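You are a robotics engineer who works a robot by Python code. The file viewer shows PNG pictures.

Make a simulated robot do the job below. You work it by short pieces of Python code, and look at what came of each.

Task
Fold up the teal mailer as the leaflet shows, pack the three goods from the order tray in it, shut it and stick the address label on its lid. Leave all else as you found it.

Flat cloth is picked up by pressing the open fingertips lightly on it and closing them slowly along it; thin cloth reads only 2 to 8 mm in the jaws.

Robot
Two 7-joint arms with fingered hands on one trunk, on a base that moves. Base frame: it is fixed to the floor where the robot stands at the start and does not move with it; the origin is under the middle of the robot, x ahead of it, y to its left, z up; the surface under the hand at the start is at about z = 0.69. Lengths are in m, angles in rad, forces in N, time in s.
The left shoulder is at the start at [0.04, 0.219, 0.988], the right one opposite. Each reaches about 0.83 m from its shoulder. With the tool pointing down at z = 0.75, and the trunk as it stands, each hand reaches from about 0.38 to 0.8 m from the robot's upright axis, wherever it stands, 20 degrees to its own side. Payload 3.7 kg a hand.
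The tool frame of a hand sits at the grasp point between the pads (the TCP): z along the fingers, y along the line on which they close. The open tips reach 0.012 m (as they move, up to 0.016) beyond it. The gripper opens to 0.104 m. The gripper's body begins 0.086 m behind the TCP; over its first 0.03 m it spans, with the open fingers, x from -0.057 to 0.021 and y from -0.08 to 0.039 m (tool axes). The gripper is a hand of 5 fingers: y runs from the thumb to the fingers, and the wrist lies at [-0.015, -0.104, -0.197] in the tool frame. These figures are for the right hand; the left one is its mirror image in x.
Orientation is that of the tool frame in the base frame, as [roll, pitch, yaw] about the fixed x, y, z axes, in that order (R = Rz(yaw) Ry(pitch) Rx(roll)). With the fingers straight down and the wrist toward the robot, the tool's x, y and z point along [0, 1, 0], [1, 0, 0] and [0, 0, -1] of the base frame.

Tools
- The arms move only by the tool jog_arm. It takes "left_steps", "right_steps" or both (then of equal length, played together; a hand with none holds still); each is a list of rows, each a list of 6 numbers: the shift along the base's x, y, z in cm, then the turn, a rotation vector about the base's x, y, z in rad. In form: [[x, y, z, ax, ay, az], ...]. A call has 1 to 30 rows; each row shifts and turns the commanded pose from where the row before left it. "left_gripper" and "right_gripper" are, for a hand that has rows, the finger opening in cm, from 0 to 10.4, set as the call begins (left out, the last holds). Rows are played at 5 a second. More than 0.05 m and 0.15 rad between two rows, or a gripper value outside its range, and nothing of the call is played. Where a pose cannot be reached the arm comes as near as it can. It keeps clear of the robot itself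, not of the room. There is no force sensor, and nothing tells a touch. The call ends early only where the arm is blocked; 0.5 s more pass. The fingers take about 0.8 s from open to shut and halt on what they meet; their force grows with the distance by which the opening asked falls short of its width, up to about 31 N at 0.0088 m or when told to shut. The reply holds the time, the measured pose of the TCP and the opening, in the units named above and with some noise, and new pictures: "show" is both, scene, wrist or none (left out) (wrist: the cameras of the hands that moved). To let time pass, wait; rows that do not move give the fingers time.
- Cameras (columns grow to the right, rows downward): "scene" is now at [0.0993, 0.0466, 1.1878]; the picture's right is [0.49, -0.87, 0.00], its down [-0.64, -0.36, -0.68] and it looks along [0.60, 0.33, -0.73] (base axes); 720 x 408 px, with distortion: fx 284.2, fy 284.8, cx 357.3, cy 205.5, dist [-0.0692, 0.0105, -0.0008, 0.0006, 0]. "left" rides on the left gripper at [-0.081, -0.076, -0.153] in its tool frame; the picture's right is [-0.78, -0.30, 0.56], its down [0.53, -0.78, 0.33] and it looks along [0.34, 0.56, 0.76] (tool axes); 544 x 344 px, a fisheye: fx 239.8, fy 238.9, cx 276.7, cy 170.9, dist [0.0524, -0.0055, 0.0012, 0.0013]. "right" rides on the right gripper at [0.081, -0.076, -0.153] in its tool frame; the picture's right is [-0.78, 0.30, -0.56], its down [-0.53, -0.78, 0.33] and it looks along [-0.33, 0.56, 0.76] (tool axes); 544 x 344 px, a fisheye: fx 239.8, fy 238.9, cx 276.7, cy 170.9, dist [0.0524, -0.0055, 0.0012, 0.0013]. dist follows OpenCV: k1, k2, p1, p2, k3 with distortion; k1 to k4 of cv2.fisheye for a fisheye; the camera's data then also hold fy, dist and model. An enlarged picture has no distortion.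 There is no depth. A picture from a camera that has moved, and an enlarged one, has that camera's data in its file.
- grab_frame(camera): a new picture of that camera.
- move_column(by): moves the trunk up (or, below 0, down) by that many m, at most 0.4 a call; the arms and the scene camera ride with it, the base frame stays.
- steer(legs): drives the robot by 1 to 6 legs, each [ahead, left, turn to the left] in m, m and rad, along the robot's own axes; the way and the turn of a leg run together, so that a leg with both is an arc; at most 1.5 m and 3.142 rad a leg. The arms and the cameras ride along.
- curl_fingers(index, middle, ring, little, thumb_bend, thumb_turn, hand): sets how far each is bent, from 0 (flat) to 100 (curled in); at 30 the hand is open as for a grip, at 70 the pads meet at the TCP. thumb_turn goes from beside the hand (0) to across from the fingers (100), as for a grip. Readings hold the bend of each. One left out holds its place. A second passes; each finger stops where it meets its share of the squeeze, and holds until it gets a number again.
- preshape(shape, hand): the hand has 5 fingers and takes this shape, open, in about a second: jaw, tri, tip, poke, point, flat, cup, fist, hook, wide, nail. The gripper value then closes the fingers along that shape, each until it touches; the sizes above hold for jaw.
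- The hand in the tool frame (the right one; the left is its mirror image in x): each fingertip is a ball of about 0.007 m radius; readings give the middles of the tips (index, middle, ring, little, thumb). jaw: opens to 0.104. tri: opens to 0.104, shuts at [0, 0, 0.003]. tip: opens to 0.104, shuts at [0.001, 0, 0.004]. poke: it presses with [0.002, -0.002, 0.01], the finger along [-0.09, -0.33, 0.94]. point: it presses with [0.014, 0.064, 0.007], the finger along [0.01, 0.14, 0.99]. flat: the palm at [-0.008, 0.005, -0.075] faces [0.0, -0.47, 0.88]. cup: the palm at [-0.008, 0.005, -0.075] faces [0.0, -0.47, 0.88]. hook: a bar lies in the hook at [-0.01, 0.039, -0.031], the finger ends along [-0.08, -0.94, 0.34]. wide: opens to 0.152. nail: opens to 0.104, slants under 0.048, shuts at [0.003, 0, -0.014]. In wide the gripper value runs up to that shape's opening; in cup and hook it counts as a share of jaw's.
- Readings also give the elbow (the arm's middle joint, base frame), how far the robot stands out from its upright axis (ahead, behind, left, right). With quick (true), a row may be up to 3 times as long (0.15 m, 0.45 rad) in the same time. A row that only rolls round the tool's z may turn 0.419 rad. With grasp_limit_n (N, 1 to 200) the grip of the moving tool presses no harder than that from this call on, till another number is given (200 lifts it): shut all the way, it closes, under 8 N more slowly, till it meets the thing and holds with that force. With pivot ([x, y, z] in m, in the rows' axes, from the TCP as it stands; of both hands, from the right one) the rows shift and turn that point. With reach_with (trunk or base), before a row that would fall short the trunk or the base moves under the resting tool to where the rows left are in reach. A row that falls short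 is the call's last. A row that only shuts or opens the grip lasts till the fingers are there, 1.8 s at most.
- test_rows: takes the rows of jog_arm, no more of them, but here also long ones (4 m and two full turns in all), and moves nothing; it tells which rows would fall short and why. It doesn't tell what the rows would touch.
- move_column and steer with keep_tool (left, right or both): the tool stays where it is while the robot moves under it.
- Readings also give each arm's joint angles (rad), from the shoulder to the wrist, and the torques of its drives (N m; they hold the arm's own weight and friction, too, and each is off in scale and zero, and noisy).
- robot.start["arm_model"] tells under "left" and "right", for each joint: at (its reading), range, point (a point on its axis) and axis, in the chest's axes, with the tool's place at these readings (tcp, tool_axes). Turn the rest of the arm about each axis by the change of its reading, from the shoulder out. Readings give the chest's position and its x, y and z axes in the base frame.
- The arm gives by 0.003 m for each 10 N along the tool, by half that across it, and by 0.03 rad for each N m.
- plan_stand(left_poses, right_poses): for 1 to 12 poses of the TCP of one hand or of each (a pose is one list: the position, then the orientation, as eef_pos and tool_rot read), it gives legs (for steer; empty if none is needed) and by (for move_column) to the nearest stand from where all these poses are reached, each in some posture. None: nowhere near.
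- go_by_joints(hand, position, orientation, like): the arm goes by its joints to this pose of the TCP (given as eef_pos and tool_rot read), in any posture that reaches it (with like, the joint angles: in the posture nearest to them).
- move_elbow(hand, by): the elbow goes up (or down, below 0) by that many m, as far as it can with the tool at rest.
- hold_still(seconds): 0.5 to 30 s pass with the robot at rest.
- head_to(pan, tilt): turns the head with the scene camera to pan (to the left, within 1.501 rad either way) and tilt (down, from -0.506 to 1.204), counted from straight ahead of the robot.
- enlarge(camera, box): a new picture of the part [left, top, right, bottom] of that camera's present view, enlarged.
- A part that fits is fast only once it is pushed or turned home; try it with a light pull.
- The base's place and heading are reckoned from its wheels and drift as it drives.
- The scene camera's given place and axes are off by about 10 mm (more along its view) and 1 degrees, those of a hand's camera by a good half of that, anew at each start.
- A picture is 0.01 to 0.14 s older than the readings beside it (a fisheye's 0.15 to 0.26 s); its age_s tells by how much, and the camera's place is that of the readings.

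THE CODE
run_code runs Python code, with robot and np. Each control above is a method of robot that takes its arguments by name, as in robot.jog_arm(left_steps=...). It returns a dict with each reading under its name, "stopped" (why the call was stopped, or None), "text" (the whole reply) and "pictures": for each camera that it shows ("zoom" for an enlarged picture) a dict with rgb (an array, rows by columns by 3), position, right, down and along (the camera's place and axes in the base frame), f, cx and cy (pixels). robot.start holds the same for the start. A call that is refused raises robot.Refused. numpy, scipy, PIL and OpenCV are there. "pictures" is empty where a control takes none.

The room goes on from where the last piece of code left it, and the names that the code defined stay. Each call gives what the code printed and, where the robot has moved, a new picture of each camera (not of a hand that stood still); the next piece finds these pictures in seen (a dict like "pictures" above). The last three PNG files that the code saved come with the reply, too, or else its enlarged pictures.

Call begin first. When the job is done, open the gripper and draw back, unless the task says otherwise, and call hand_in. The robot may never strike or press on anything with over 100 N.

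Request:
begin()

```text
The code runs in /workdir/runs/start0.
t: 0.0
left_eef_pos: [0.3557, 0.4697, 0.9216]
left_tool_rot: [-3.141, 0.0, 1.569]
left_opening: 0.1034
left_shape: jaw
left_bend: [30.0, 30.0, 30.0, 30.0, 30.0, 97.0]
left_fingertips: [[-0.0053, 0.0582, 0.0033], [0.0119, 0.0596, 0.0042], [0.0283, 0.0599, 0.0002], [0.0434, 0.0573, -0.0195], [-0.0003, -0.0581, 0.0021]]
left_joint angles: [-0.246, 1.326, 0.948, 2.004, 1.449, -1.672, 0.229]
left_joint torques: [4.73, 12.84, 4.92, 0.22, 0.05, 0.79, 0.04]
left_elbow: [0.0371, 0.5309, 0.9247]
right_eef_pos: [0.4207, 0.0669, 0.9835]
right_tool_rot: [3.141, -0.001, 1.571]
right_opening: 0.1037
right_shape: jaw
right_bend: [30.0, 30.0, 30.0, 30.0, 30.0, 97.0]
right_fingertips: [[0.0056, 0.0575, 0.002], [-0.0116, 0.0594, 0.0041], [-0.028, 0.0592, -0.0002], [-0.0428, 0.0562, -0.0197], [0.0001, -0.0594, 0.0021]]
right_joint angles: [2.004, 0.12, -1.377, 1.709, -1.761, 1.761, -1.59]
right_joint torques: [12.99, 2.95, 5.86, -2.31, -1.06, -0.18, -0.15]
right_elbow: [0.3242, -0.2344, 1.1252]
trunk travel left (down, up): [-0.225, 0.246]
robot x, y, heading: [0.002, 0.0014, -0.002]
stands out: [0.497, 0.428, 0.595, 0.29]
chest position: [0.001, 0.0013, 0.9886]
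chest axes: [[1.0, 0.0, -0.0005], [0.0, 1.0, -0.0024], [0.0005, 0.0024, 1.0]]
head pan, tilt: [0.506, 0.819]
at 0 s; pictures: scene, right, left
```

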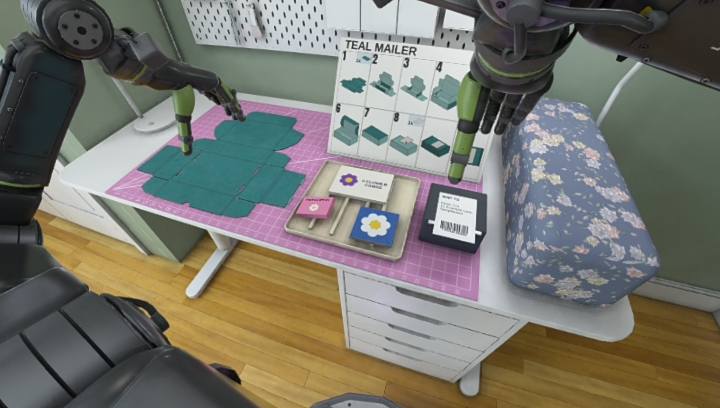

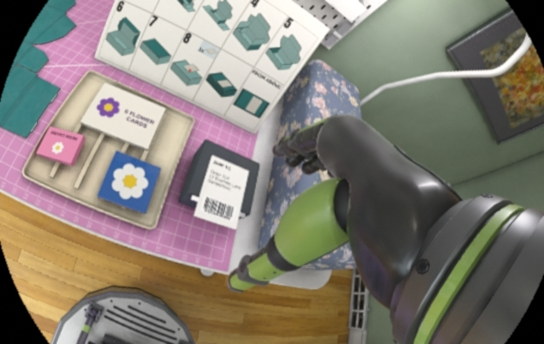

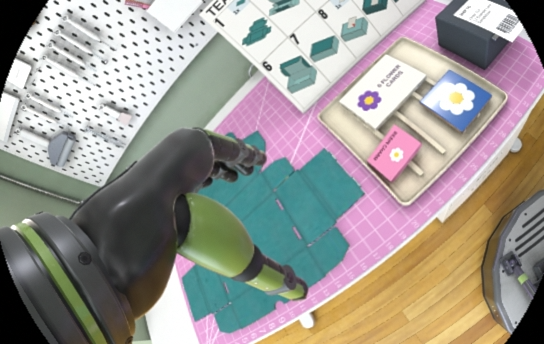

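```python
from PIL import Image
import cv2, json
def save(p,name):
    Image.fromarray(p['rgb']).save(name)
print(robot.start.keys())
print(robot.start['arm_model'])
r=robot.enlarge(camera='scene',box=[325,30,495,180]); save(r['pictures']['zoom'],'a.png'); print(r['pictures']['zoom']['rgb'].shape, {k:v for k,v in r['pictures']['zoom'].items() if k!='rgb'})
r=robot.enlarge(camera='scene',box=[125,95,320,225]); save(r['pictures']['zoom'],'b.png')
r=robot.enlarge(camera='right',box=[90,0,330,140]); save(r['pictures']['zoom'],'c.png')
print({k:v for k,v in robot.start['pictures']['scene'].items() if k!='rgb'})
```

```text
dict_keys(['stopped', 'text', 't', 'left_eef_pos', 'left_tool_rot', 'left_opening', 'left_shape', 'left_bend', 'left_fingertips', 'left_joint angles', 'left_joint torques', 'left_elbow', 'right_eef_pos', 'right_tool_rot', 'right_opening', 'right_shape', 'right_bend', 'right_fingertips', 'right_joint angles', 'right_joint torques', 'right_elbow', 'trunk travel left (down, up)', 'robot x, y, heading', 'stands out', 'chest position', 'chest axes', 'head pan, tilt', 'pictures', 'arm_model'])
{'left': {'at': [-0.24539, 1.32593, 0.94702, 2.00277, 1.44793, -1.67168, 0.22899], 'range': [[-1.15192, 2.96706], [-0.40143, 2.56563], [-2.56563, 2.56563], [0.03491, 2.51327], [-2.86234, 2.86234], [-2.00713, 2.00713], [-3.00197, 3.00197]], 'point': [[0.0396, 0.1483, 0.001], [0.0396, 0.2168, 0.0011], [0.034, 0.3092, -0.021], [0.0361, 0.5286, -0.0603], [0.1081, 0.5264, 0.0028], [0.25, 0.4808, 0.1348], [0.2831, 0.4809, 0.0909]], 'axis': [[0.0, -1.0, -0.0024], [0.9702, 0.0006, -0.2425], [0.0588, -0.9707, 0.2328], [0.65, -0.1398, -0.7469], [-0.7126, 0.2291, -0.6631], [-0.1822, -0.9732, -0.1404], [-0.6022, -0.0024, 0.7983]], 'slides': [False, False, False, False, False, False, False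], 'tcp': [0.3545, 0.4664, -0.0624], 'tool_axes': [[0.001, 1.0, 0.0038], [1.0, -0.001, 0.0005], [0.0005, 0.0038, -1.0]]}, 'right': {'at': [2.00399, 0.12008, -1.37776, 1.70833, -1.76051, 1.76086, -1.59069], 'range': [[-1.15192, 2.96706], [-0.40143, 2.56563], [-2.56563, 2.56563], [0.03491, 2.51327], [-2.86234, 2.86234], [-2.00713, 2.00713], [-3.00197, 3.00197]], 'point': [[0.0396, -0.153, 0.0002], [0.0396, -0.2215, 0.0001], [0.1253, -0.233, 0.0398], [0.3258, -0.2403, 0.1369], [0.3346, -0.1481, 0.1613], [0.3151, 0.0473, 0.1945], [0.3482, 0.0474, 0.1506]], 'axis': [[0.0, -1.0, -0.0024], [0.4202, 0.0021, -0.9074], [0.9009, -0.1207, 0.4169], [-0.4333, -0.1926, 0.8804], [-0.0978, 0.9812, 0.1665], [-0.7982, 0.0226, -0.602], [0.6022, 0.0029, -0.7983]], 'slides': [False, False, False, False, False, False, False], 'tcp': [0.4197, 0.063, -0.0026], 'tool_axes': [[0.0005, 1.0, 0.004], [1.0, -0.0005, 0.0005], [0.0005, 0.004, -1.0]]}}
(411, 720, 3) {'position': array([0.0993, 0.0466, 1.1878]), 'right': array([ 0.4852, -0.8744,  0.0018]), 'down': array([-0.6383, -0.3556, -0.6827]), 'along': array([ 0.5976,  0.3301, -0.7307]), 'f': 745.8, 'cx': 215.6, 'cy': 478.1, 'age_s': 0.096}
{'position': array([0.0993, 0.0466, 1.1878]), 'right': array([ 0.4852, -0.8744,  0.0018]), 'down': array([-0.6383, -0.3556, -0.6827]), 'along': array([ 0.5976,  0.3301, -0.7307]), 'f': 284.2, 'cx': 357.3, 'cy': 205.5, 'fy': 284.8, 'dist': array([-0.0692,  0.0105, -0.0008,  0.0006,  0.    ]), 'model': 'radial', 'age_s': 0.096}
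at 0 s; pictures: a.png, b.png, c.png
```

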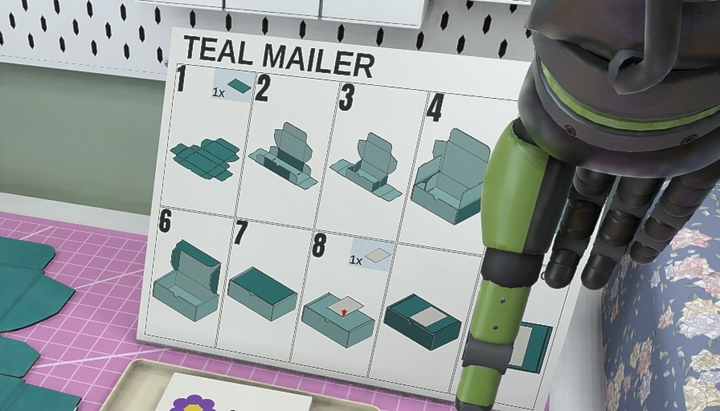

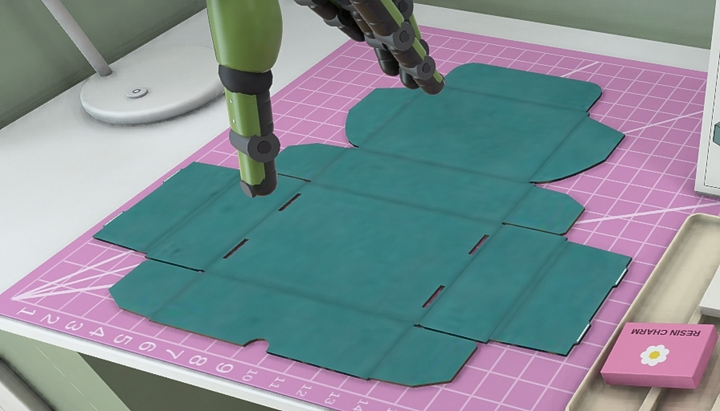

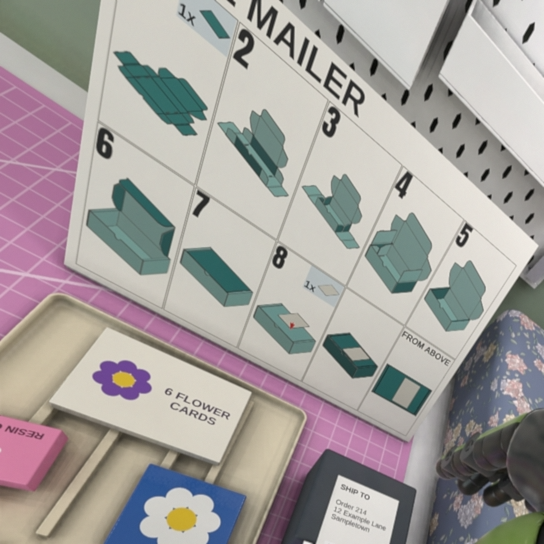

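```python
lib='''
import numpy as np, cv2
from PIL import Image, ImageDraw
from scipy.spatial.transform import Rotation as Rot
np.set_printoptions(precision=4,suppress=True,linewidth=160)
def save(p,name):
    Image.fromarray(p['rgb'] if isinstance(p,dict) else p).save(name)
def ray(p,uv):
    uv=np.atleast_2d(np.array(uv,float))
    K=np.array([[p['f'],0,p['cx']],[0,p.get('fy',p['f']),p['cy']],[0,0,1.]])
    m=p.get('model')
    if m is None or p.get('dist') is None:
        xy=(uv-[p['cx'],p['cy']])/[K[0,0],K[1,1]]
    elif m=='radial':
        xy=cv2.undistortPointsIter(uv.reshape(-1,1,2),K,np.array(p['dist'],float),None,None,(3,50,1e-9)).reshape(-1,2)
    else:
        xy=cv2.fisheye.undistortPoints(uv.reshape(-1,1,2),K,np.array(p['dist'],float)[:4]).reshape(-1,2)
    d=xy[:,:1]*p['right']+xy[:,1:]*p['down']+p['along']
    return d/np.linalg.norm(d,axis=1,keepdims=True)
def onz(p,uv,z):
    d=ray(p,uv); t=(z-p['position'][2])/d[:,2]
    return p['position']+d*t[:,None]
def proj(p,X):
    X=np.atleast_2d(np.array(X,float))-p['position']
    c=np.stack([X@p['right'],X@p['down'],X@p['along']],1)
    K=np.array([[p['f'],0,p['cx']],[0,p.get('fy',p['f']),p['cy']],[0,0,1.]])
    m=p.get('model')
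    if m is None or p.get('dist') is None:
        return c[:,:2]/c[:,2:]*[K[0,0],K[1,1]]+[p['cx'],p['cy']]
    if m=='radial':
        return cv2.projectPoints(c.reshape(-1,1,3),np.zeros(3),np.zeros(3),K,np.array(p['dist'],float))[0].reshape(-1,2)
    return cv2.fisheye.projectPoints(c.reshape(-1,1,3),np.zeros(3),np.zeros(3),K,np.array(p['dist'],float)[:4])[0].reshape(-1,2)
def tri(obs):
    A=np.zeros((3,3));b=np.zeros(3);L=[]
    for p,uv in obs:
        d=ray(p,uv)[0];M=np.eye(3)-np.outer(d,d);A+=M;b+=M@p['position'];L.append((M,p['position']))
    X=np.linalg.solve(A,b)
    return X,[float(np.linalg.norm(M@(X-o))) for M,o in L]
def ortho(p,z,x0,x1,y0,y1,res=0.0005,grid=0.02):
    # top view: up = +x, left = +y
    xs=np.arange(x1,x0,-res); ys=np.arange(y1,y0,-res)
    XX,YY=np.meshgrid(xs,ys,indexing='ij')
    P=np.stack([XX.ravel(),YY.ravel(),np.full(XX.size,z)],1)
    uv=proj(p,P).astype(np.float32)
    uv[((P-p['position'])@p['along'])<0.01]=-10
    im=cv2.remap(p['rgb'],uv[:,0].reshape(XX.shape),uv[:,1].reshape(XX.shape),cv2.INTER_CUBIC)
    im=np.ascontiguousarray(im)
    if grid:
        for x in np.arange(np.ceil(x0/grid)*grid,x1,grid):
            r=int(round((x1-x)/res)); cv2.line(im,(0,r),(8,r),(255,255,0),1); cv2.putText(im,'%.2f'%x,(10,r+4),0,0.35,(255,255,0),1)
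        for y in np.arange(np.ceil(y0/grid)*grid,y1,grid):
            c=int(round((y1-y)/res)); cv2.line(im,(c,0),(c,8),(255,255,0),1); cv2.putText(im,'%.2f'%y,(c-12,20),0,0.35,(255,255,0),1)
        for x in np.arange(np.ceil(x0/grid)*grid,x1,grid):
            for y in np.arange(np.ceil(y0/grid)*grid,y1,grid):
                cv2.circle(im,(int(round((y1-y)/res)),int(round((x1-x)/res))),1,(255,255,0),-1)
    return im
'''
open('lib.py','w').write(lib); exec(lib)
S={'r':robot.start}
def upd(r):
    S['r']=r
    if r.get('stopped'): print('STOPPED',r['stopped'])
    return r
def pose(h):
    r=S['r']; return np.array(r[h+'_eef_pos']),Rot.from_euler('xyz',r[h+'_tool_rot'])
r=upd(robot.jog_arm(right_steps=[[-1,-4,0.5,0,0,0]]*5))
print(r['text'])
r=robot.enlarge(camera='scene',box=[335,50,410,110]); save(r['pictures']['zoom'],'a.png')
r=robot.enlarge(camera='scene',box=[395,55,490,120]); save(r['pictures']['zoom'],'b.png')
r=robot.enlarge(camera='scene',box=[325,100,490,180]); save(r['pictures']['zoom'],'c.png')
```

```text
t: 2.1
left_eef_pos: [0.3553, 0.4692, 0.9215]
left_tool_rot: [-3.141, 0.0, 1.569]
left_opening: 0.1034
left_shape: jaw
left_bend: [30.0, 30.0, 30.0, 30.0, 30.0, 97.0]
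left_fingertips: [[-0.0053, 0.0582, 0.0033], [0.0119, 0.0596, 0.0042], [0.0283, 0.0599, 0.0002], [0.0434, 0.0573, -0.0195], [-0.0003, -0.0581, 0.0021]]
left_joint angles: [-0.246, 1.323, 0.946, 2.0, 1.449, -1.67, 0.227]
left_joint torques: [4.85, 13.16, 4.78, 0.17, 0.04, 0.8, 0.01]
left_elbow: [0.0337, 0.5318, 0.923]
right_eef_pos: [0.3678, -0.1345, 1.0138]
right_tool_rot: [3.141, 0.001, 1.571]
right_opening: 0.1037
right_shape: jaw
right_bend: [30.0, 30.0, 30.0, 30.0, 30.0, 97.0]
right_fingertips: [[0.0056, 0.0575, 0.002], [-0.0116, 0.0594, 0.0041], [-0.028, 0.0592, -0.0002], [-0.0428, 0.0562, -0.0197], [0.0001, -0.0594, 0.0021]]
right_joint angles: [2.15, 0.782, -1.335, 2.161, -1.503, 1.754, -1.761]
right_joint torques: [10.23, -2.23, 4.82, -2.99, -0.9, -0.21, -0.12]
right_elbow: [0.2399, -0.4296, 1.1248]
right joints allow a turn about the tool's z of: [5.061, -1.047]
trunk travel left (down, up): [-0.225, 0.246]
robot x, y, heading: [0.002, 0.0014, -0.002]
stands out: [0.444, 0.428, 0.594, 0.496]
chest position: [0.0001, 0.002, 0.9865]
chest axes: [[1.0, 0.0, 0.0], [0.0, 1.0, -0.0012], [0.0, 0.0012, 1.0]]
head pan, tilt: [0.506, 0.819]
at 2 s; pictures: scene, right, a.png, b.png, c.png
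```

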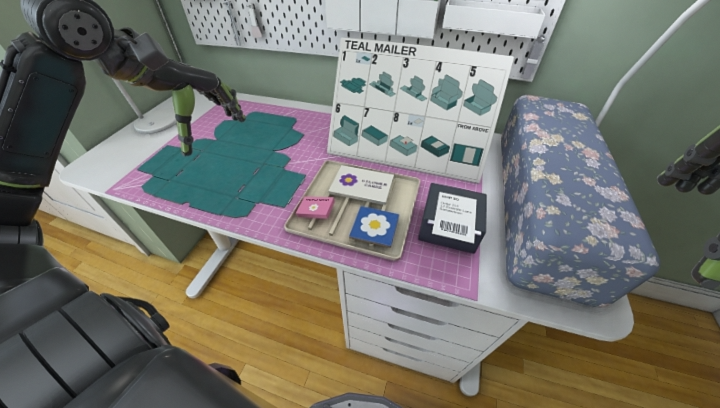

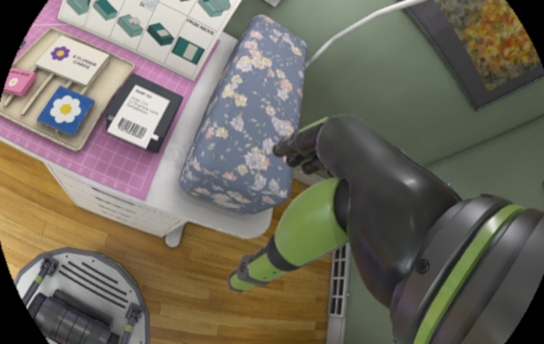

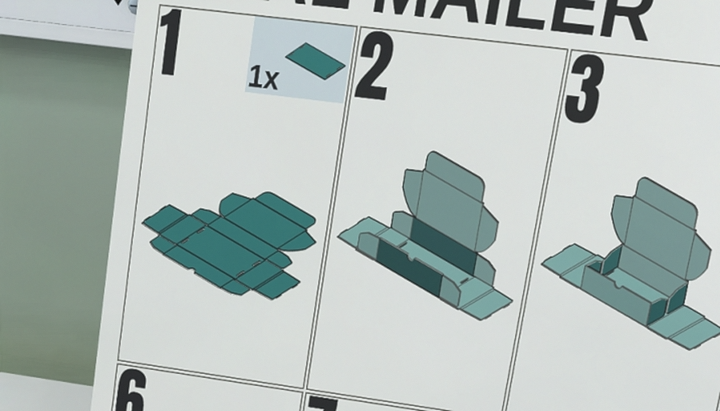

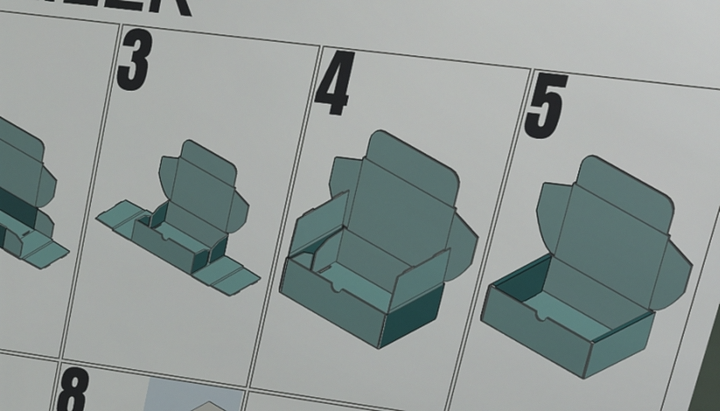

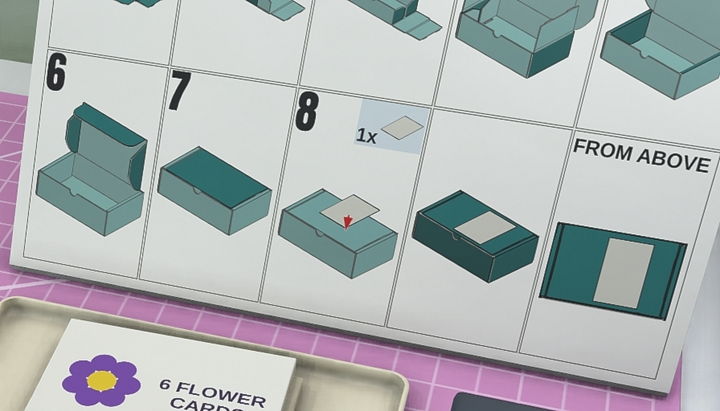

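```python
r=robot.enlarge(camera='scene',box=[328,105,395,155]); save(r['pictures']['zoom'],'a.png')
r=robot.enlarge(camera='scene',box=[385,112,455,165]); save(r['pictures']['zoom'],'b.png')
r=robot.enlarge(camera='scene',box=[420,120,490,175]); save(r['pictures']['zoom'],'c.png')
```

```text
at 2 s; pictures: a.png, b.png, c.png
```

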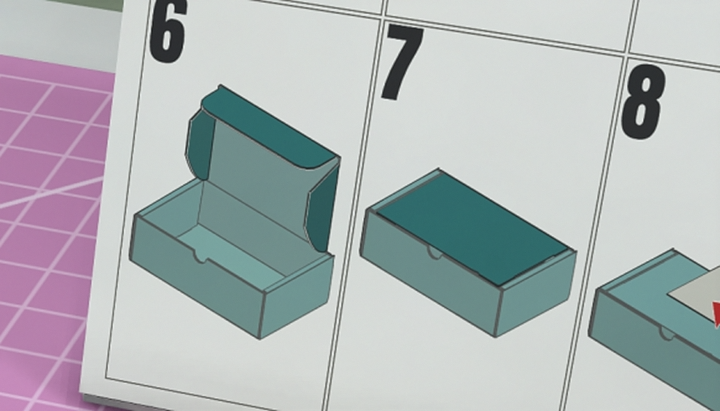

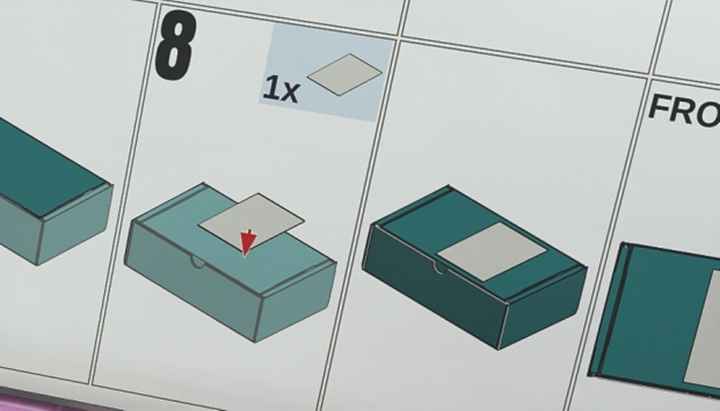

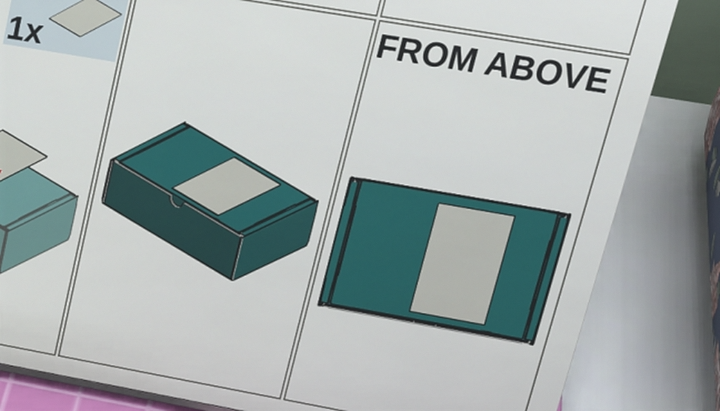

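```python
r=robot.enlarge(camera='scene',box=[275,150,430,270]); save(r['pictures']['zoom'],'a.png'); Z_tray0=r['pictures']['zoom']
r=robot.enlarge(camera='scene',box=[405,175,500,260]); save(r['pictures']['zoom'],'b.png'); Z_lab0=r['pictures']['zoom']
p=robot.grab_frame(camera='scene')['pictures']['scene']; P0=p
save(ortho(p,0.69,0.2,0.8,-0.15,0.85,res=0.001,grid=0.05),'c.png')
```

```text
at 2 s; pictures: a.png, b.png, c.png
```

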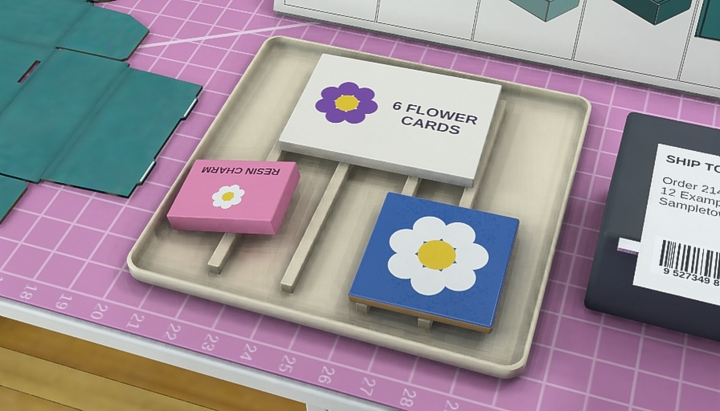

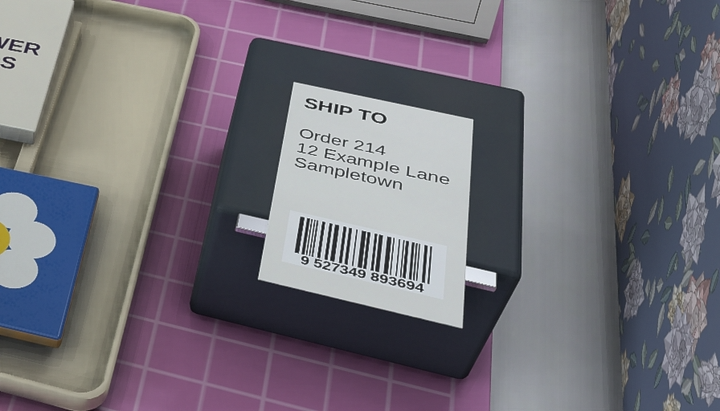

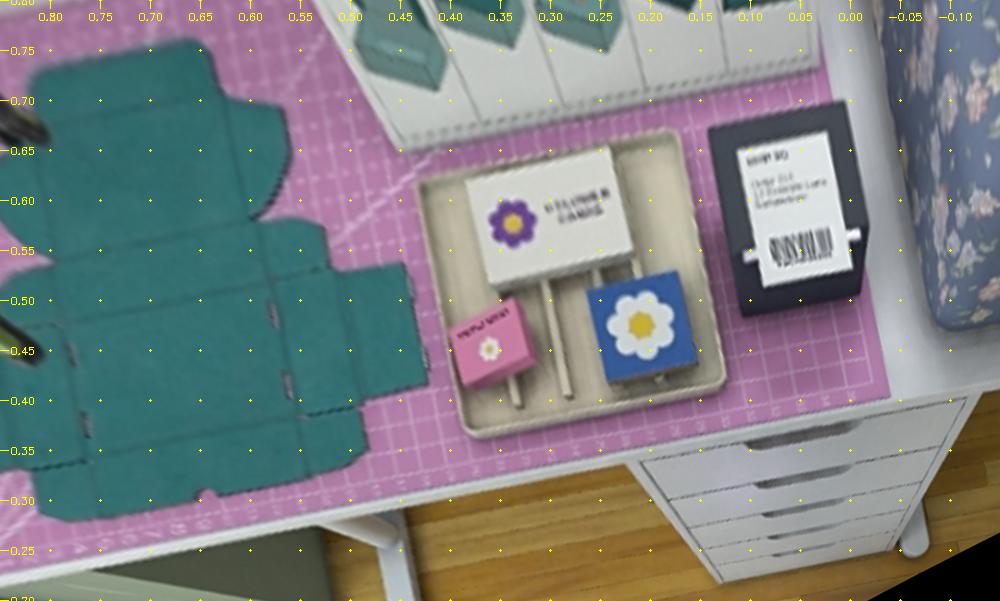

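```python
r=upd(robot.head_to(pan=1.4,tilt=1.0)); save(r['pictures']['scene'],'a.png'); PA=r['pictures']['scene']
r=upd(robot.head_to(pan=0.0,tilt=1.2)); save(r['pictures']['scene'],'b.png'); PB=r['pictures']['scene']
r=upd(robot.head_to(pan=0.8,tilt=1.2)); save(r['pictures']['scene'],'c.png'); PC=r['pictures']['scene']
for p in (PA,PB,PC): print(p['position'],p['along'])
```

```text
[0.0332 0.0781 1.1725] [ 0.0916  0.5302 -0.8429]
[0.0815 0.0013 1.1588] [ 0.3631 -0.0016 -0.9317]
[0.0628 0.0455 1.1587] [ 0.2533  0.2592 -0.932 ]
at 7 s; pictures: scene, a.png, b.png, c.png
```

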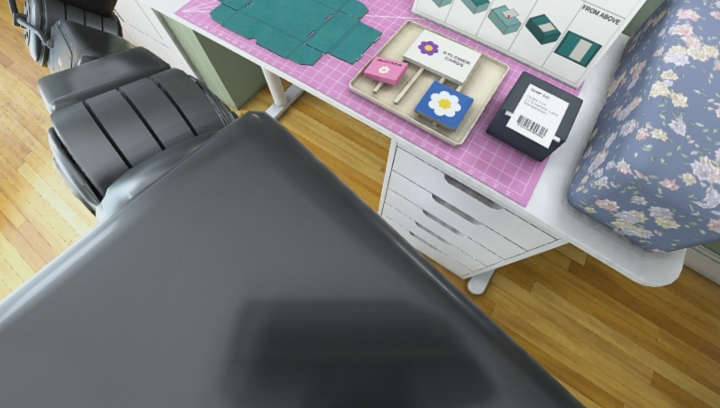

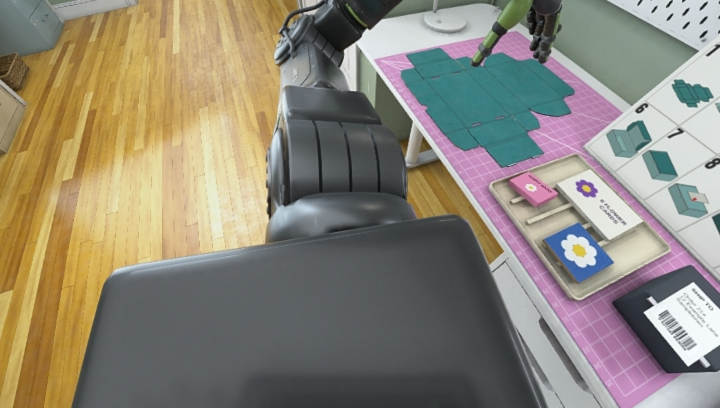

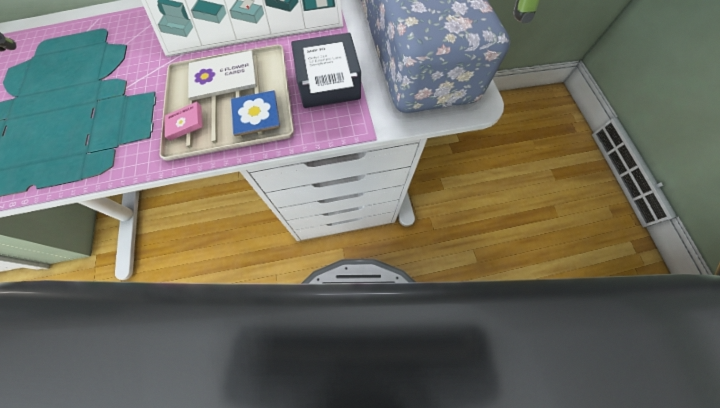

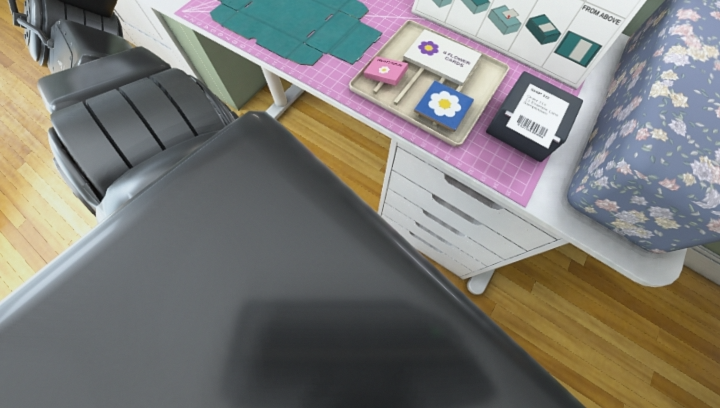

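```python
print('foot',onz(PB,[[125,278],[130,195]],0.02))
print('base front',onz(PB,[[358,260],[305,281],[412,281]],0.2))
print('lamp base',onz(P0,[[155,125]],0.70),onz(PA,[[445,20]],0.70))
print('table edge',onz(PB,[[0,216],[240,171],[420,140]],0.69))
print('table corner',onz(P0,[[62,175]],0.69))
print('green thing',onz(PB,[[90,255],[0,258]],0.0))
r=upd(robot.head_to(pan=1.0,tilt=0.45))
```

```text
foot [[0.2072 0.9522 0.02  ]
 [0.5767 1.037  0.02  ]]
base front [[ 0.2579 -0.0024  0.2   ]
 [ 0.188   0.1729  0.2   ]
 [ 0.1877 -0.1807  0.2   ]]
lamp base [[0.4906 1.0436 0.7   ]] [[0.5273 1.0966 0.7   ]]
table edge [[ 0.2422  0.6887  0.69  ]
 [ 0.3339  0.2213  0.69  ]
 [ 0.4015 -0.1225  0.69  ]]
table corner [[0.1958 1.0756 0.69  ]]
green thing [[0.3026 1.162  0.    ]
 [0.2801 1.6033 0.    ]]
at 9 s; pictures: scene
```

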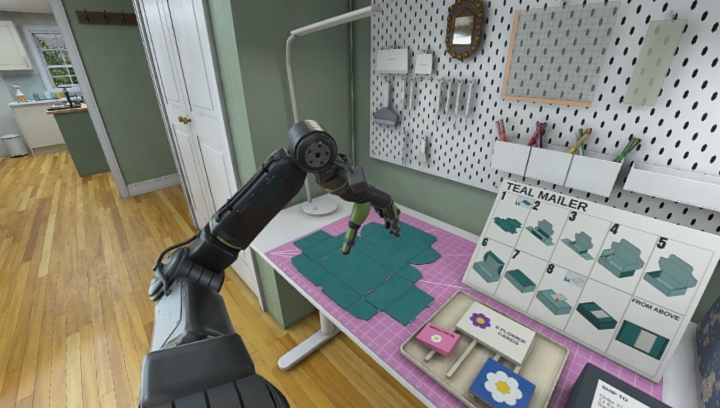

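```python
P1=S['r']['pictures']['scene']
r=upd(robot.jog_arm(left_steps=[[0.3,-4.4,0,0,0,0]]*5,right_steps=[[0,-1,-1,0,0,0]]*5))
print(r['text'])
r=upd(robot.head_to(pan=0.8,tilt=0.1)); P2=r['pictures']['scene']
```

```text
t: 10.9
left_eef_pos: [0.3734, 0.2503, 0.9236]
left_tool_rot: [-3.141, 0.0, 1.571]
left_opening: 0.1036
left_shape: jaw
left_bend: [30.0, 30.0, 30.0, 30.0, 30.0, 97.0]
left_fingertips: [[-0.0053, 0.0582, 0.0033], [0.0119, 0.0596, 0.0042], [0.0283, 0.0599, 0.0002], [0.0434, 0.0573, -0.0195], [-0.0003, -0.0581, 0.0021]]
left_joint angles: [-0.37, 1.965, 0.813, 2.365, 1.55, -1.26, 1.114]
left_joint torques: [6.86, 7.84, 4.64, -2.63, -0.52, 0.42, -0.01]
left_elbow: [0.0998, 0.5054, 1.1066]
right_eef_pos: [0.3707, -0.1844, 0.9611]
right_tool_rot: [3.141, 0.001, 1.571]
right_opening: 0.1037
right_shape: jaw
right_bend: [30.0, 30.0, 30.0, 30.0, 30.0, 97.0]
right_fingertips: [[0.0056, 0.0575, 0.002], [-0.0116, 0.0594, 0.0041], [-0.028, 0.0592, -0.0002], [-0.0428, 0.0562, -0.0197], [0.0001, -0.0594, 0.0021]]
right_joint angles: [2.039, 0.993, -1.361, 2.307, -1.604, 1.681, -1.84]
right_joint torques: [8.3, -2.7, 4.96, -2.46, -1.05, -0.48, -0.15]
right_elbow: [0.2096, -0.4758, 1.0758]
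left joints allow a turn about the tool's z of: [3.84, -1.92]
right joints allow a turn about the tool's z of: [5.236, -0.873]
trunk travel left (down, up): [-0.225, 0.246]
robot x, y, heading: [0.002, 0.0014, -0.002]
stands out: [0.449, 0.429, 0.58, 0.54]
chest position: [0.001, 0.0002, 0.9857]
chest axes: [[1.0, 0.0, -0.0001], [0.0, 1.0, -0.0004], [0.0001, 0.0004, 1.0]]
head pan, tilt: [1.0, 0.45]
at 12 s; pictures: scene, right, left
```

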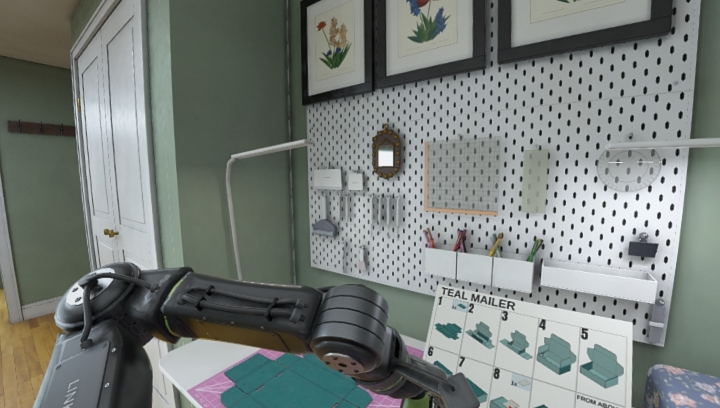

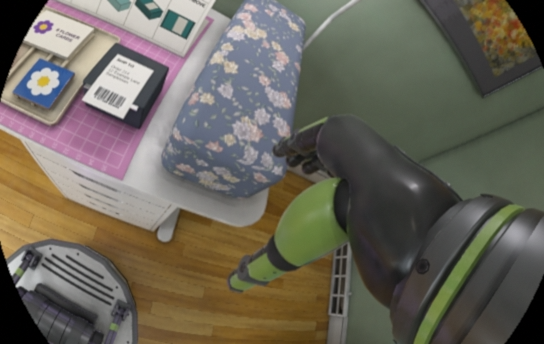

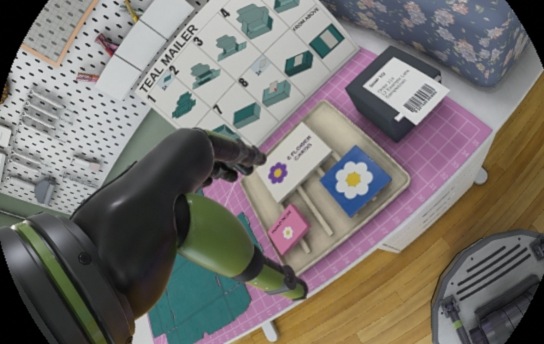

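```python
r=upd(robot.head_to(pan=0.0,tilt=0.9))
r=upd(robot.steer(legs=[[0,0,0.17],[0.02,0.58,0]]))
print(r['text'])
```

```text
t: 17.9
left_eef_pos: [0.2398, 0.8881, 0.9232]
left_tool_rot: [3.141, 0.0, 1.746]
left_opening: 0.1036
left_shape: jaw
left_bend: [30.0, 30.0, 30.0, 30.0, 30.0, 97.0]
left_fingertips: [[-0.0053, 0.0582, 0.0033], [0.0119, 0.0596, 0.0042], [0.0283, 0.0599, 0.0002], [0.0434, 0.0573, -0.0195], [-0.0003, -0.0581, 0.0021]]
left_joint angles: [-0.37, 1.965, 0.815, 2.365, 1.55, -1.26, 1.114]
left_joint torques: [6.95, 7.63, 4.35, -3.39, -0.57, 0.3, -0.05]
left_elbow: [-0.0749, 1.0969, 1.1065]
right_eef_pos: [0.3127, 0.4607, 0.9605]
right_tool_rot: [-3.141, -0.001, 1.746]
right_opening: 0.1037
right_shape: jaw
right_bend: [30.0, 30.0, 30.0, 30.0, 30.0, 97.0]
right_fingertips: [[0.0056, 0.0575, 0.002], [-0.0116, 0.0594, 0.0041], [-0.028, 0.0592, -0.0002], [-0.0428, 0.0562, -0.0197], [0.0001, -0.0594, 0.0021]]
right_joint angles: [2.037, 0.993, -1.361, 2.307, -1.604, 1.681, -1.84]
right_joint torques: [9.04, -2.65, 4.96, -2.72, -0.97, -0.31, -0.1]
right_elbow: [0.2031, 0.1467, 1.0763]
trunk travel left (down, up): [-0.223, 0.248]
robot x, y, heading: [-0.0815, 0.5787, 0.175]
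stands out: [0.449, 0.429, 0.578, 0.541]
chest position: [-0.0848, 0.5769, 0.9868]
chest axes: [[0.9846, 0.1748, -0.0001], [-0.1748, 0.9846, 0.0009], [0.0003, -0.0009, 1.0]]
head pan, tilt: [0.002, 0.902]
at 18 s; pictures: scene, right, left
```

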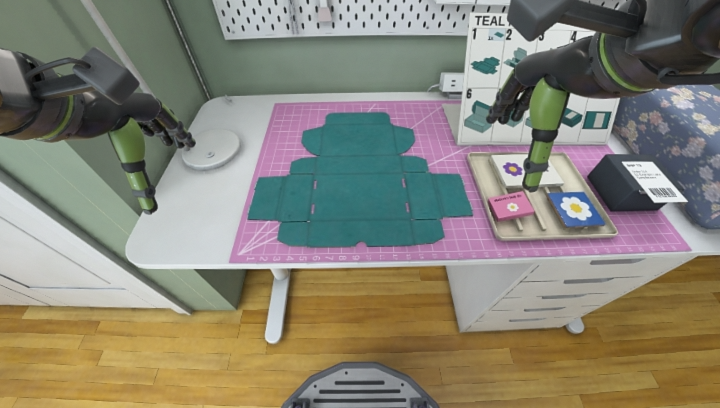

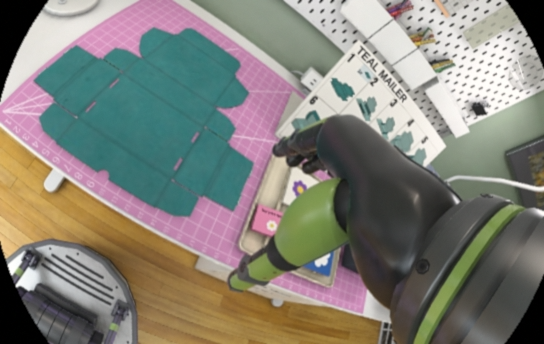

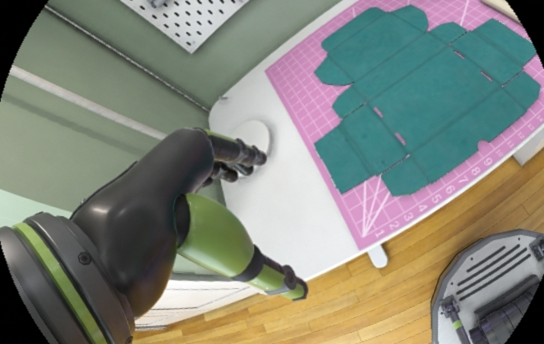

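```python
lib2='''
W0=np.array([-0.0815,0.5787,0.0]); RW=Rot.from_euler('z',0.175)
def toW(x): return RW.inv().apply(np.array(x,float)-W0)
def toB(x): return RW.apply(np.array(x,float))+W0
def PW(p):
    q=dict(p); q['position']=toW(p['position'])
    for k in ('right','down','along'): q[k]=RW.inv().apply(np.array(p[k],float))
    return q
def upd(r):
    if 'left_eef_pos' in r: S['r']=r
    if r.get('stopped'): print('STOPPED',r['stopped'])
    return r
def pose(h):
    r=S['r']; return toW(r[h+'_eef_pos']),RW.inv()*Rot.from_euler('xyz',r[h+'_tool_rot'])
def tips(h):
    p,R=pose(h); return p+R.apply(np.array(S['r'][h+'_fingertips']))
def zoom(cam,box,name=None):
    p=PW(robot.enlarge(camera=cam,box=[int(b) for b in box])['pictures']['zoom'])
    if name: save(p,name)
    return p
def grab(cam,name=None):
    p=PW(robot.grab_frame(camera=cam)['pictures'][cam])
    if name: save(p,name)
    return p
'''
open('lib2.py','w').write(lib2); exec(lib2)
Za=zoom('scene',[235,100,490,260],'a.png')
Zb=zoom('scene',[240,160,370,255],'b.png')
Zc=zoom('scene',[350,160,480,255],'c.png')
Ps=grab('scene');Pl=grab('left');Pr=grab('right')
print(Ps['position'],Pl['position'],Pr['position'])
```

```text
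[ 0.1025 -0.0017  1.1788] [0.2928 0.167  1.0751] [ 0.292  -0.104   1.1129]
at 18 s; pictures: a.png, b.png, c.png
```

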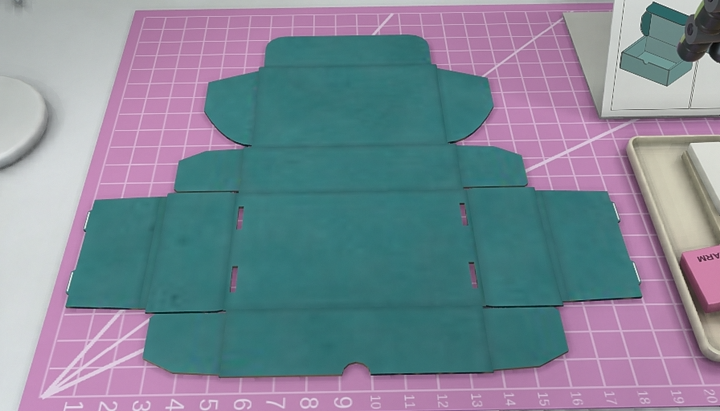

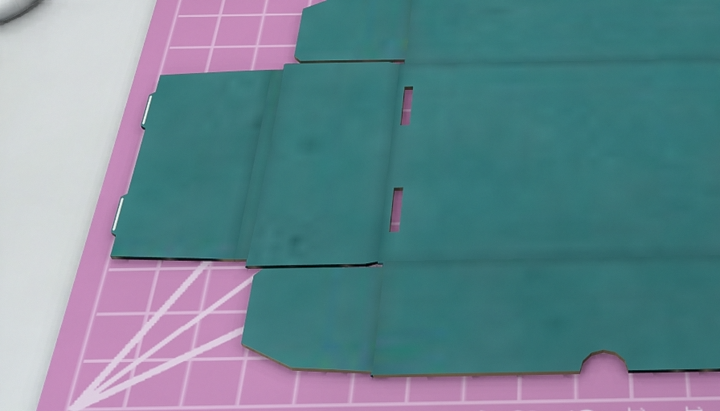

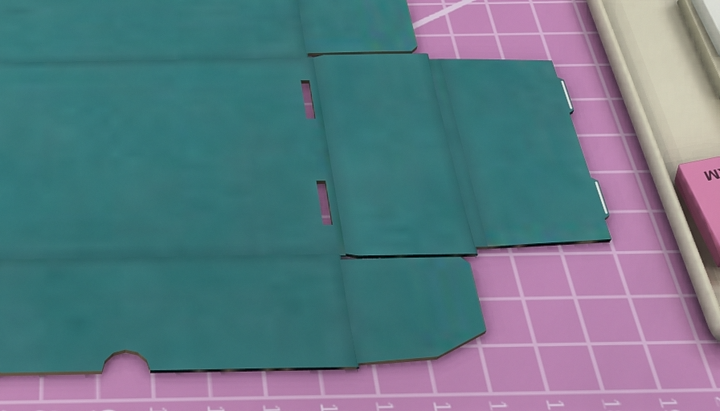

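```python
save(ortho(Za,0.69,0.33,0.86,-0.32,0.30,res=0.0006,grid=0.05),'a.png')
save(ortho(Pl,0.69,0.33,0.86,-0.32,0.30,res=0.0006,grid=0.05),'b.png')
save(ortho(Pr,0.69,0.33,0.86,-0.32,0.30,res=0.0006,grid=0.05),'c.png')
```

```text
at 18 s; pictures: a.png, b.png, c.png
```

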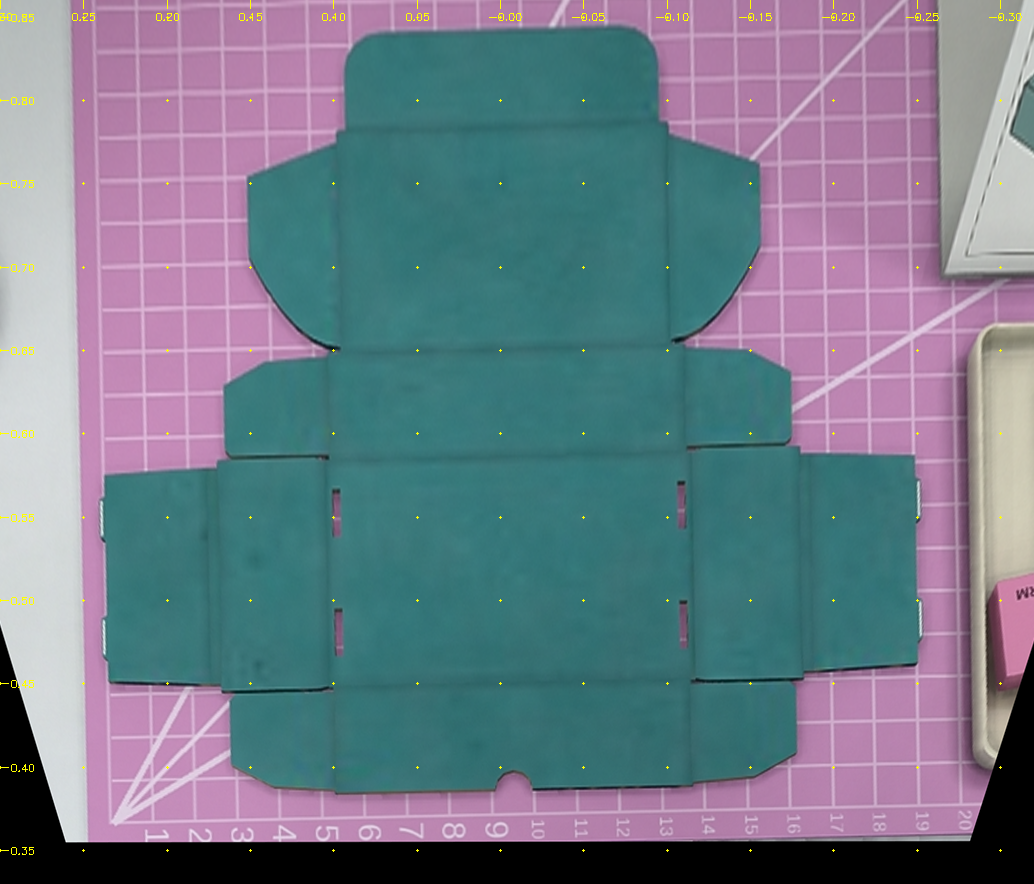

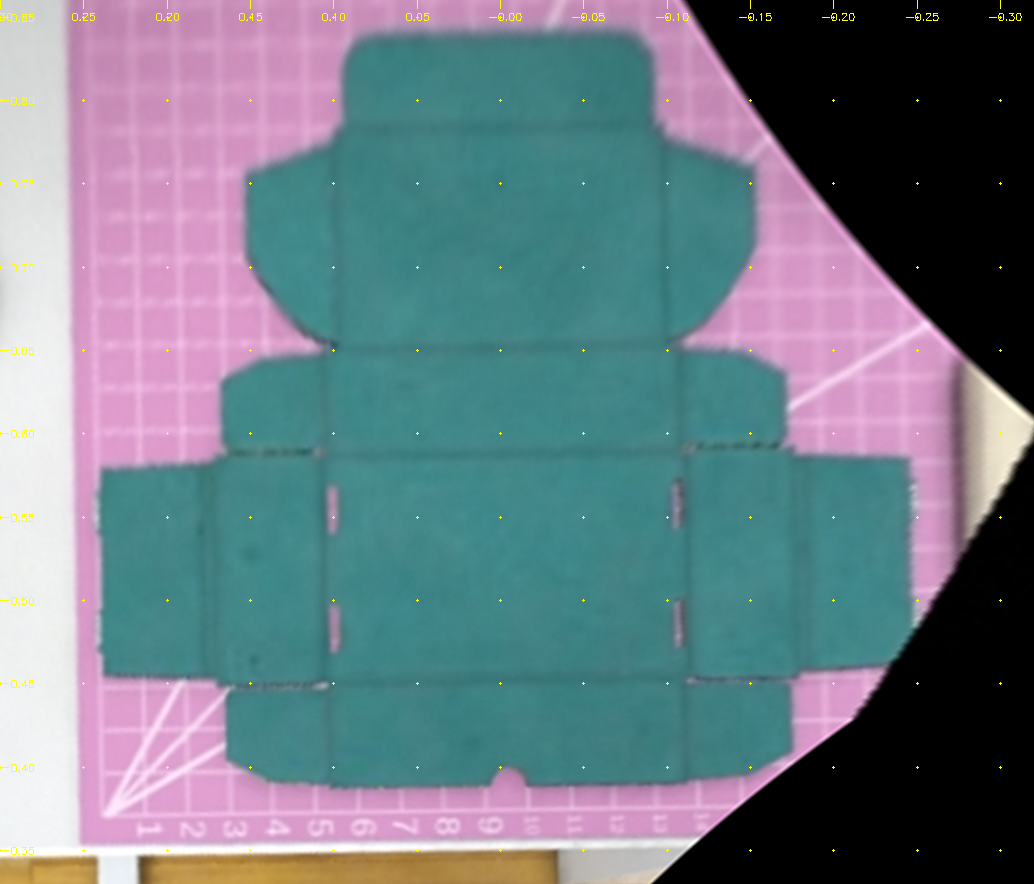

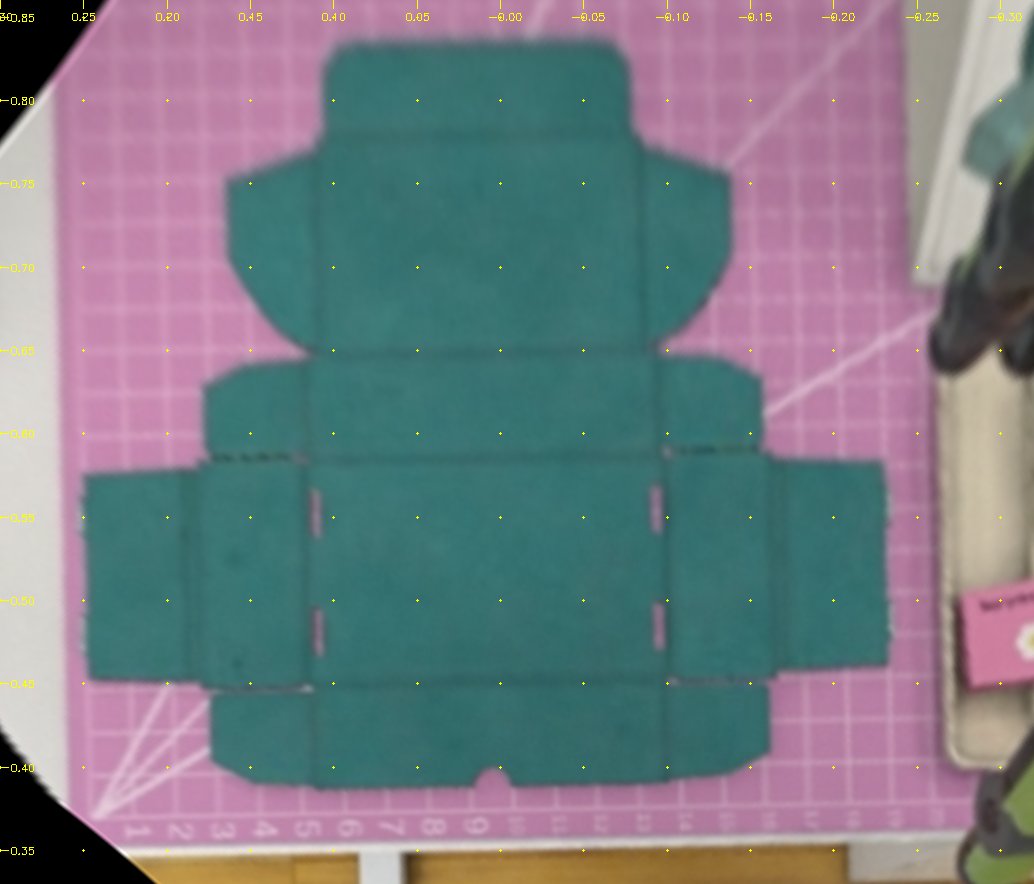

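```python
import time
lib3='''
from scipy.spatial.transform import Slerp
def unit(v): v=np.array(v,float); return v/np.linalg.norm(v)
def ori(z,y):
    z=unit(z); y=np.array(y,float); y=unit(y-z*(y@z)); return Rot.from_matrix(np.stack([np.cross(y,z),y,z],1))
DOWN=ori([0,0,-1],[1,0,0])
def Rz(a): return Rot.from_euler('z',a,degrees=True)
def Ry(a): return Rot.from_euler('y',a,degrees=True)
def Rx(a): return Rot.from_euler('x',a,degrees=True)
def sync(h=None):
    for k in ([h] if h else ['left','right']): CMD[k]=pose(k)
def interp(a,b,n):
    rv=(b[1]*a[1].inv()).as_rotvec()
    return [(a[0]+(np.array(b[0])-a[0])*t,Rot.from_rotvec(rv*t)*a[1]) for t in np.arange(1,n+1)/n]
def nrows(a,b,v,w):
    return int(max(1,np.ceil(np.linalg.norm(np.array(b[0])-a[0])/v-1e-6),np.ceil((b[1]*a[1].inv()).magnitude()/w-1e-6)))
def torows(a,path):
    rows=[]
    for b in path:
        rows.append([float(x) for x in list(RW.apply(b[0]-a[0])*100)+list(RW.apply((b[1]*a[1].inv()).as_rotvec()))]); a=b
    return rows
def expand(L,R,v,w):
    W={h:[(np.array(p,float),r) for p,r in ([x] if isinstance(x,tuple) else x)] for h,x in (('left',L),('right',R)) if x is not None}
    n=max(len(x) for x in W.values())
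    for h in W: W[h]=W[h]+[W[h][-1]]*(n-len(W[h]))
    cur={h:CMD[h] for h in W}; P={h:[] for h in W}
    for i in range(n):
        k=max(nrows(cur[h],W[h][i],v,w) for h in W)
        for h in W: P[h]+=interp(cur[h],W[h][i],k); cur[h]=W[h][i]
    return P
def test(L=None,R=None,v=0.04,w=0.14):
    P=expand(L,R,v,w); n=len(next(iter(P.values())))
    if n>30:
        idx=np.unique(np.round(np.linspace(0,n-1,30)).astype(int)); P={h:[P[h][i] for i in idx] for h in P}
    r=robot.test_rows(**{h+'_steps':torows(CMD[h],P[h]) for h in P}); return r['text']
def go(L=None,R=None,v=0.035,w=0.14,lg=None,rg=None,pad=0,quiet=False,**kw):
    P=expand(L,R,v,w)
    for h in P: P[h]+= [P[h][-1]]*pad
    n=len(next(iter(P.values())))
    for i in range(0,n,30):
        a={h+'_steps':torows(CMD[h],P[h][i:i+30]) for h in P}
        if i==0:
            if lg is not None: a['left_gripper']=lg
            if rg is not None: a['right_gripper']=rg
        r=upd(robot.jog_arm(**a,**kw))
        if r.get('stopped') or 'short' in r['text']:
            print([l for l in r['text'].split(chr(10)) if 'short' in l or 'block' in l or 'stop' in l.lower()])
            for h in P: sync(h)
            raise RuntimeError('move stopped')
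        for h in P: CMD[h]=P[h][min(i+30,n)-1]
    if not quiet:
        for h in P: rep(h)
    return r
def rep(h):
    p,R=pose(h); print(h,'pos',p,'err mm',np.round((p-CMD[h][0])*1000,1),'rot err',np.round((R*CMD[h][1].inv()).as_rotvec(),3),'open',S['r'][h+'_opening'])
def still(s=0.5): return upd(robot.hold_still(seconds=s))
'''
open('lib3.py','w').write(lib3); exec(lib3)
CMD={}
still(0.5); sync()
print(pose('left')[0],pose('right')[0])
CAL=[]
def calshot(h):
    still(0.5); p=grab(h); CAL.append(dict(cam=h,p=p,tool=pose(h))); return p
calshot('left');calshot('right')
for pos,R in [([0.45,-0.12,0.88],DOWN),([0.50,-0.10,0.82],Rz(40)*DOWN),([0.55,-0.05,0.85],Rz(80)*DOWN)]:
    print(test(R=(pos,R)))
```

```text
[0.3708 0.2496 0.9228] [ 0.3687 -0.1847  0.9615]
every row is in reach
right fingertips at the last pose, as now bent (base frame): [[0.438, 0.556, 0.876], [0.442, 0.539, 0.875], [0.444, 0.522, 0.879], [0.445, 0.507, 0.898], [0.323, 0.53, 0.877]]
every row is in reach
right fingertips at the last pose, as now bent (base frame): [[0.46, 0.616, 0.816], [0.474, 0.606, 0.815], [0.487, 0.595, 0.819], [0.497, 0.584, 0.838], [0.389, 0.523, 0.817]]
right hand would fall short: row 7, 8, 9, 10 (row 7: joint 7 at its end (1 is at the shoulder); short by 0.008 m and 0.052 rad; another posture of the arm reaches the last pose; with reach_with the robot looks for a place from which the rows are in reach)
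right fingertips at the last pose, as now bent (base frame): [[0.462, 0.684, 0.846], [0.479, 0.685, 0.845], [0.496, 0.685, 0.849], [0.511, 0.683, 0.868], [0.468, 0.567, 0.847]]
at 19 s; pictures: scene
```

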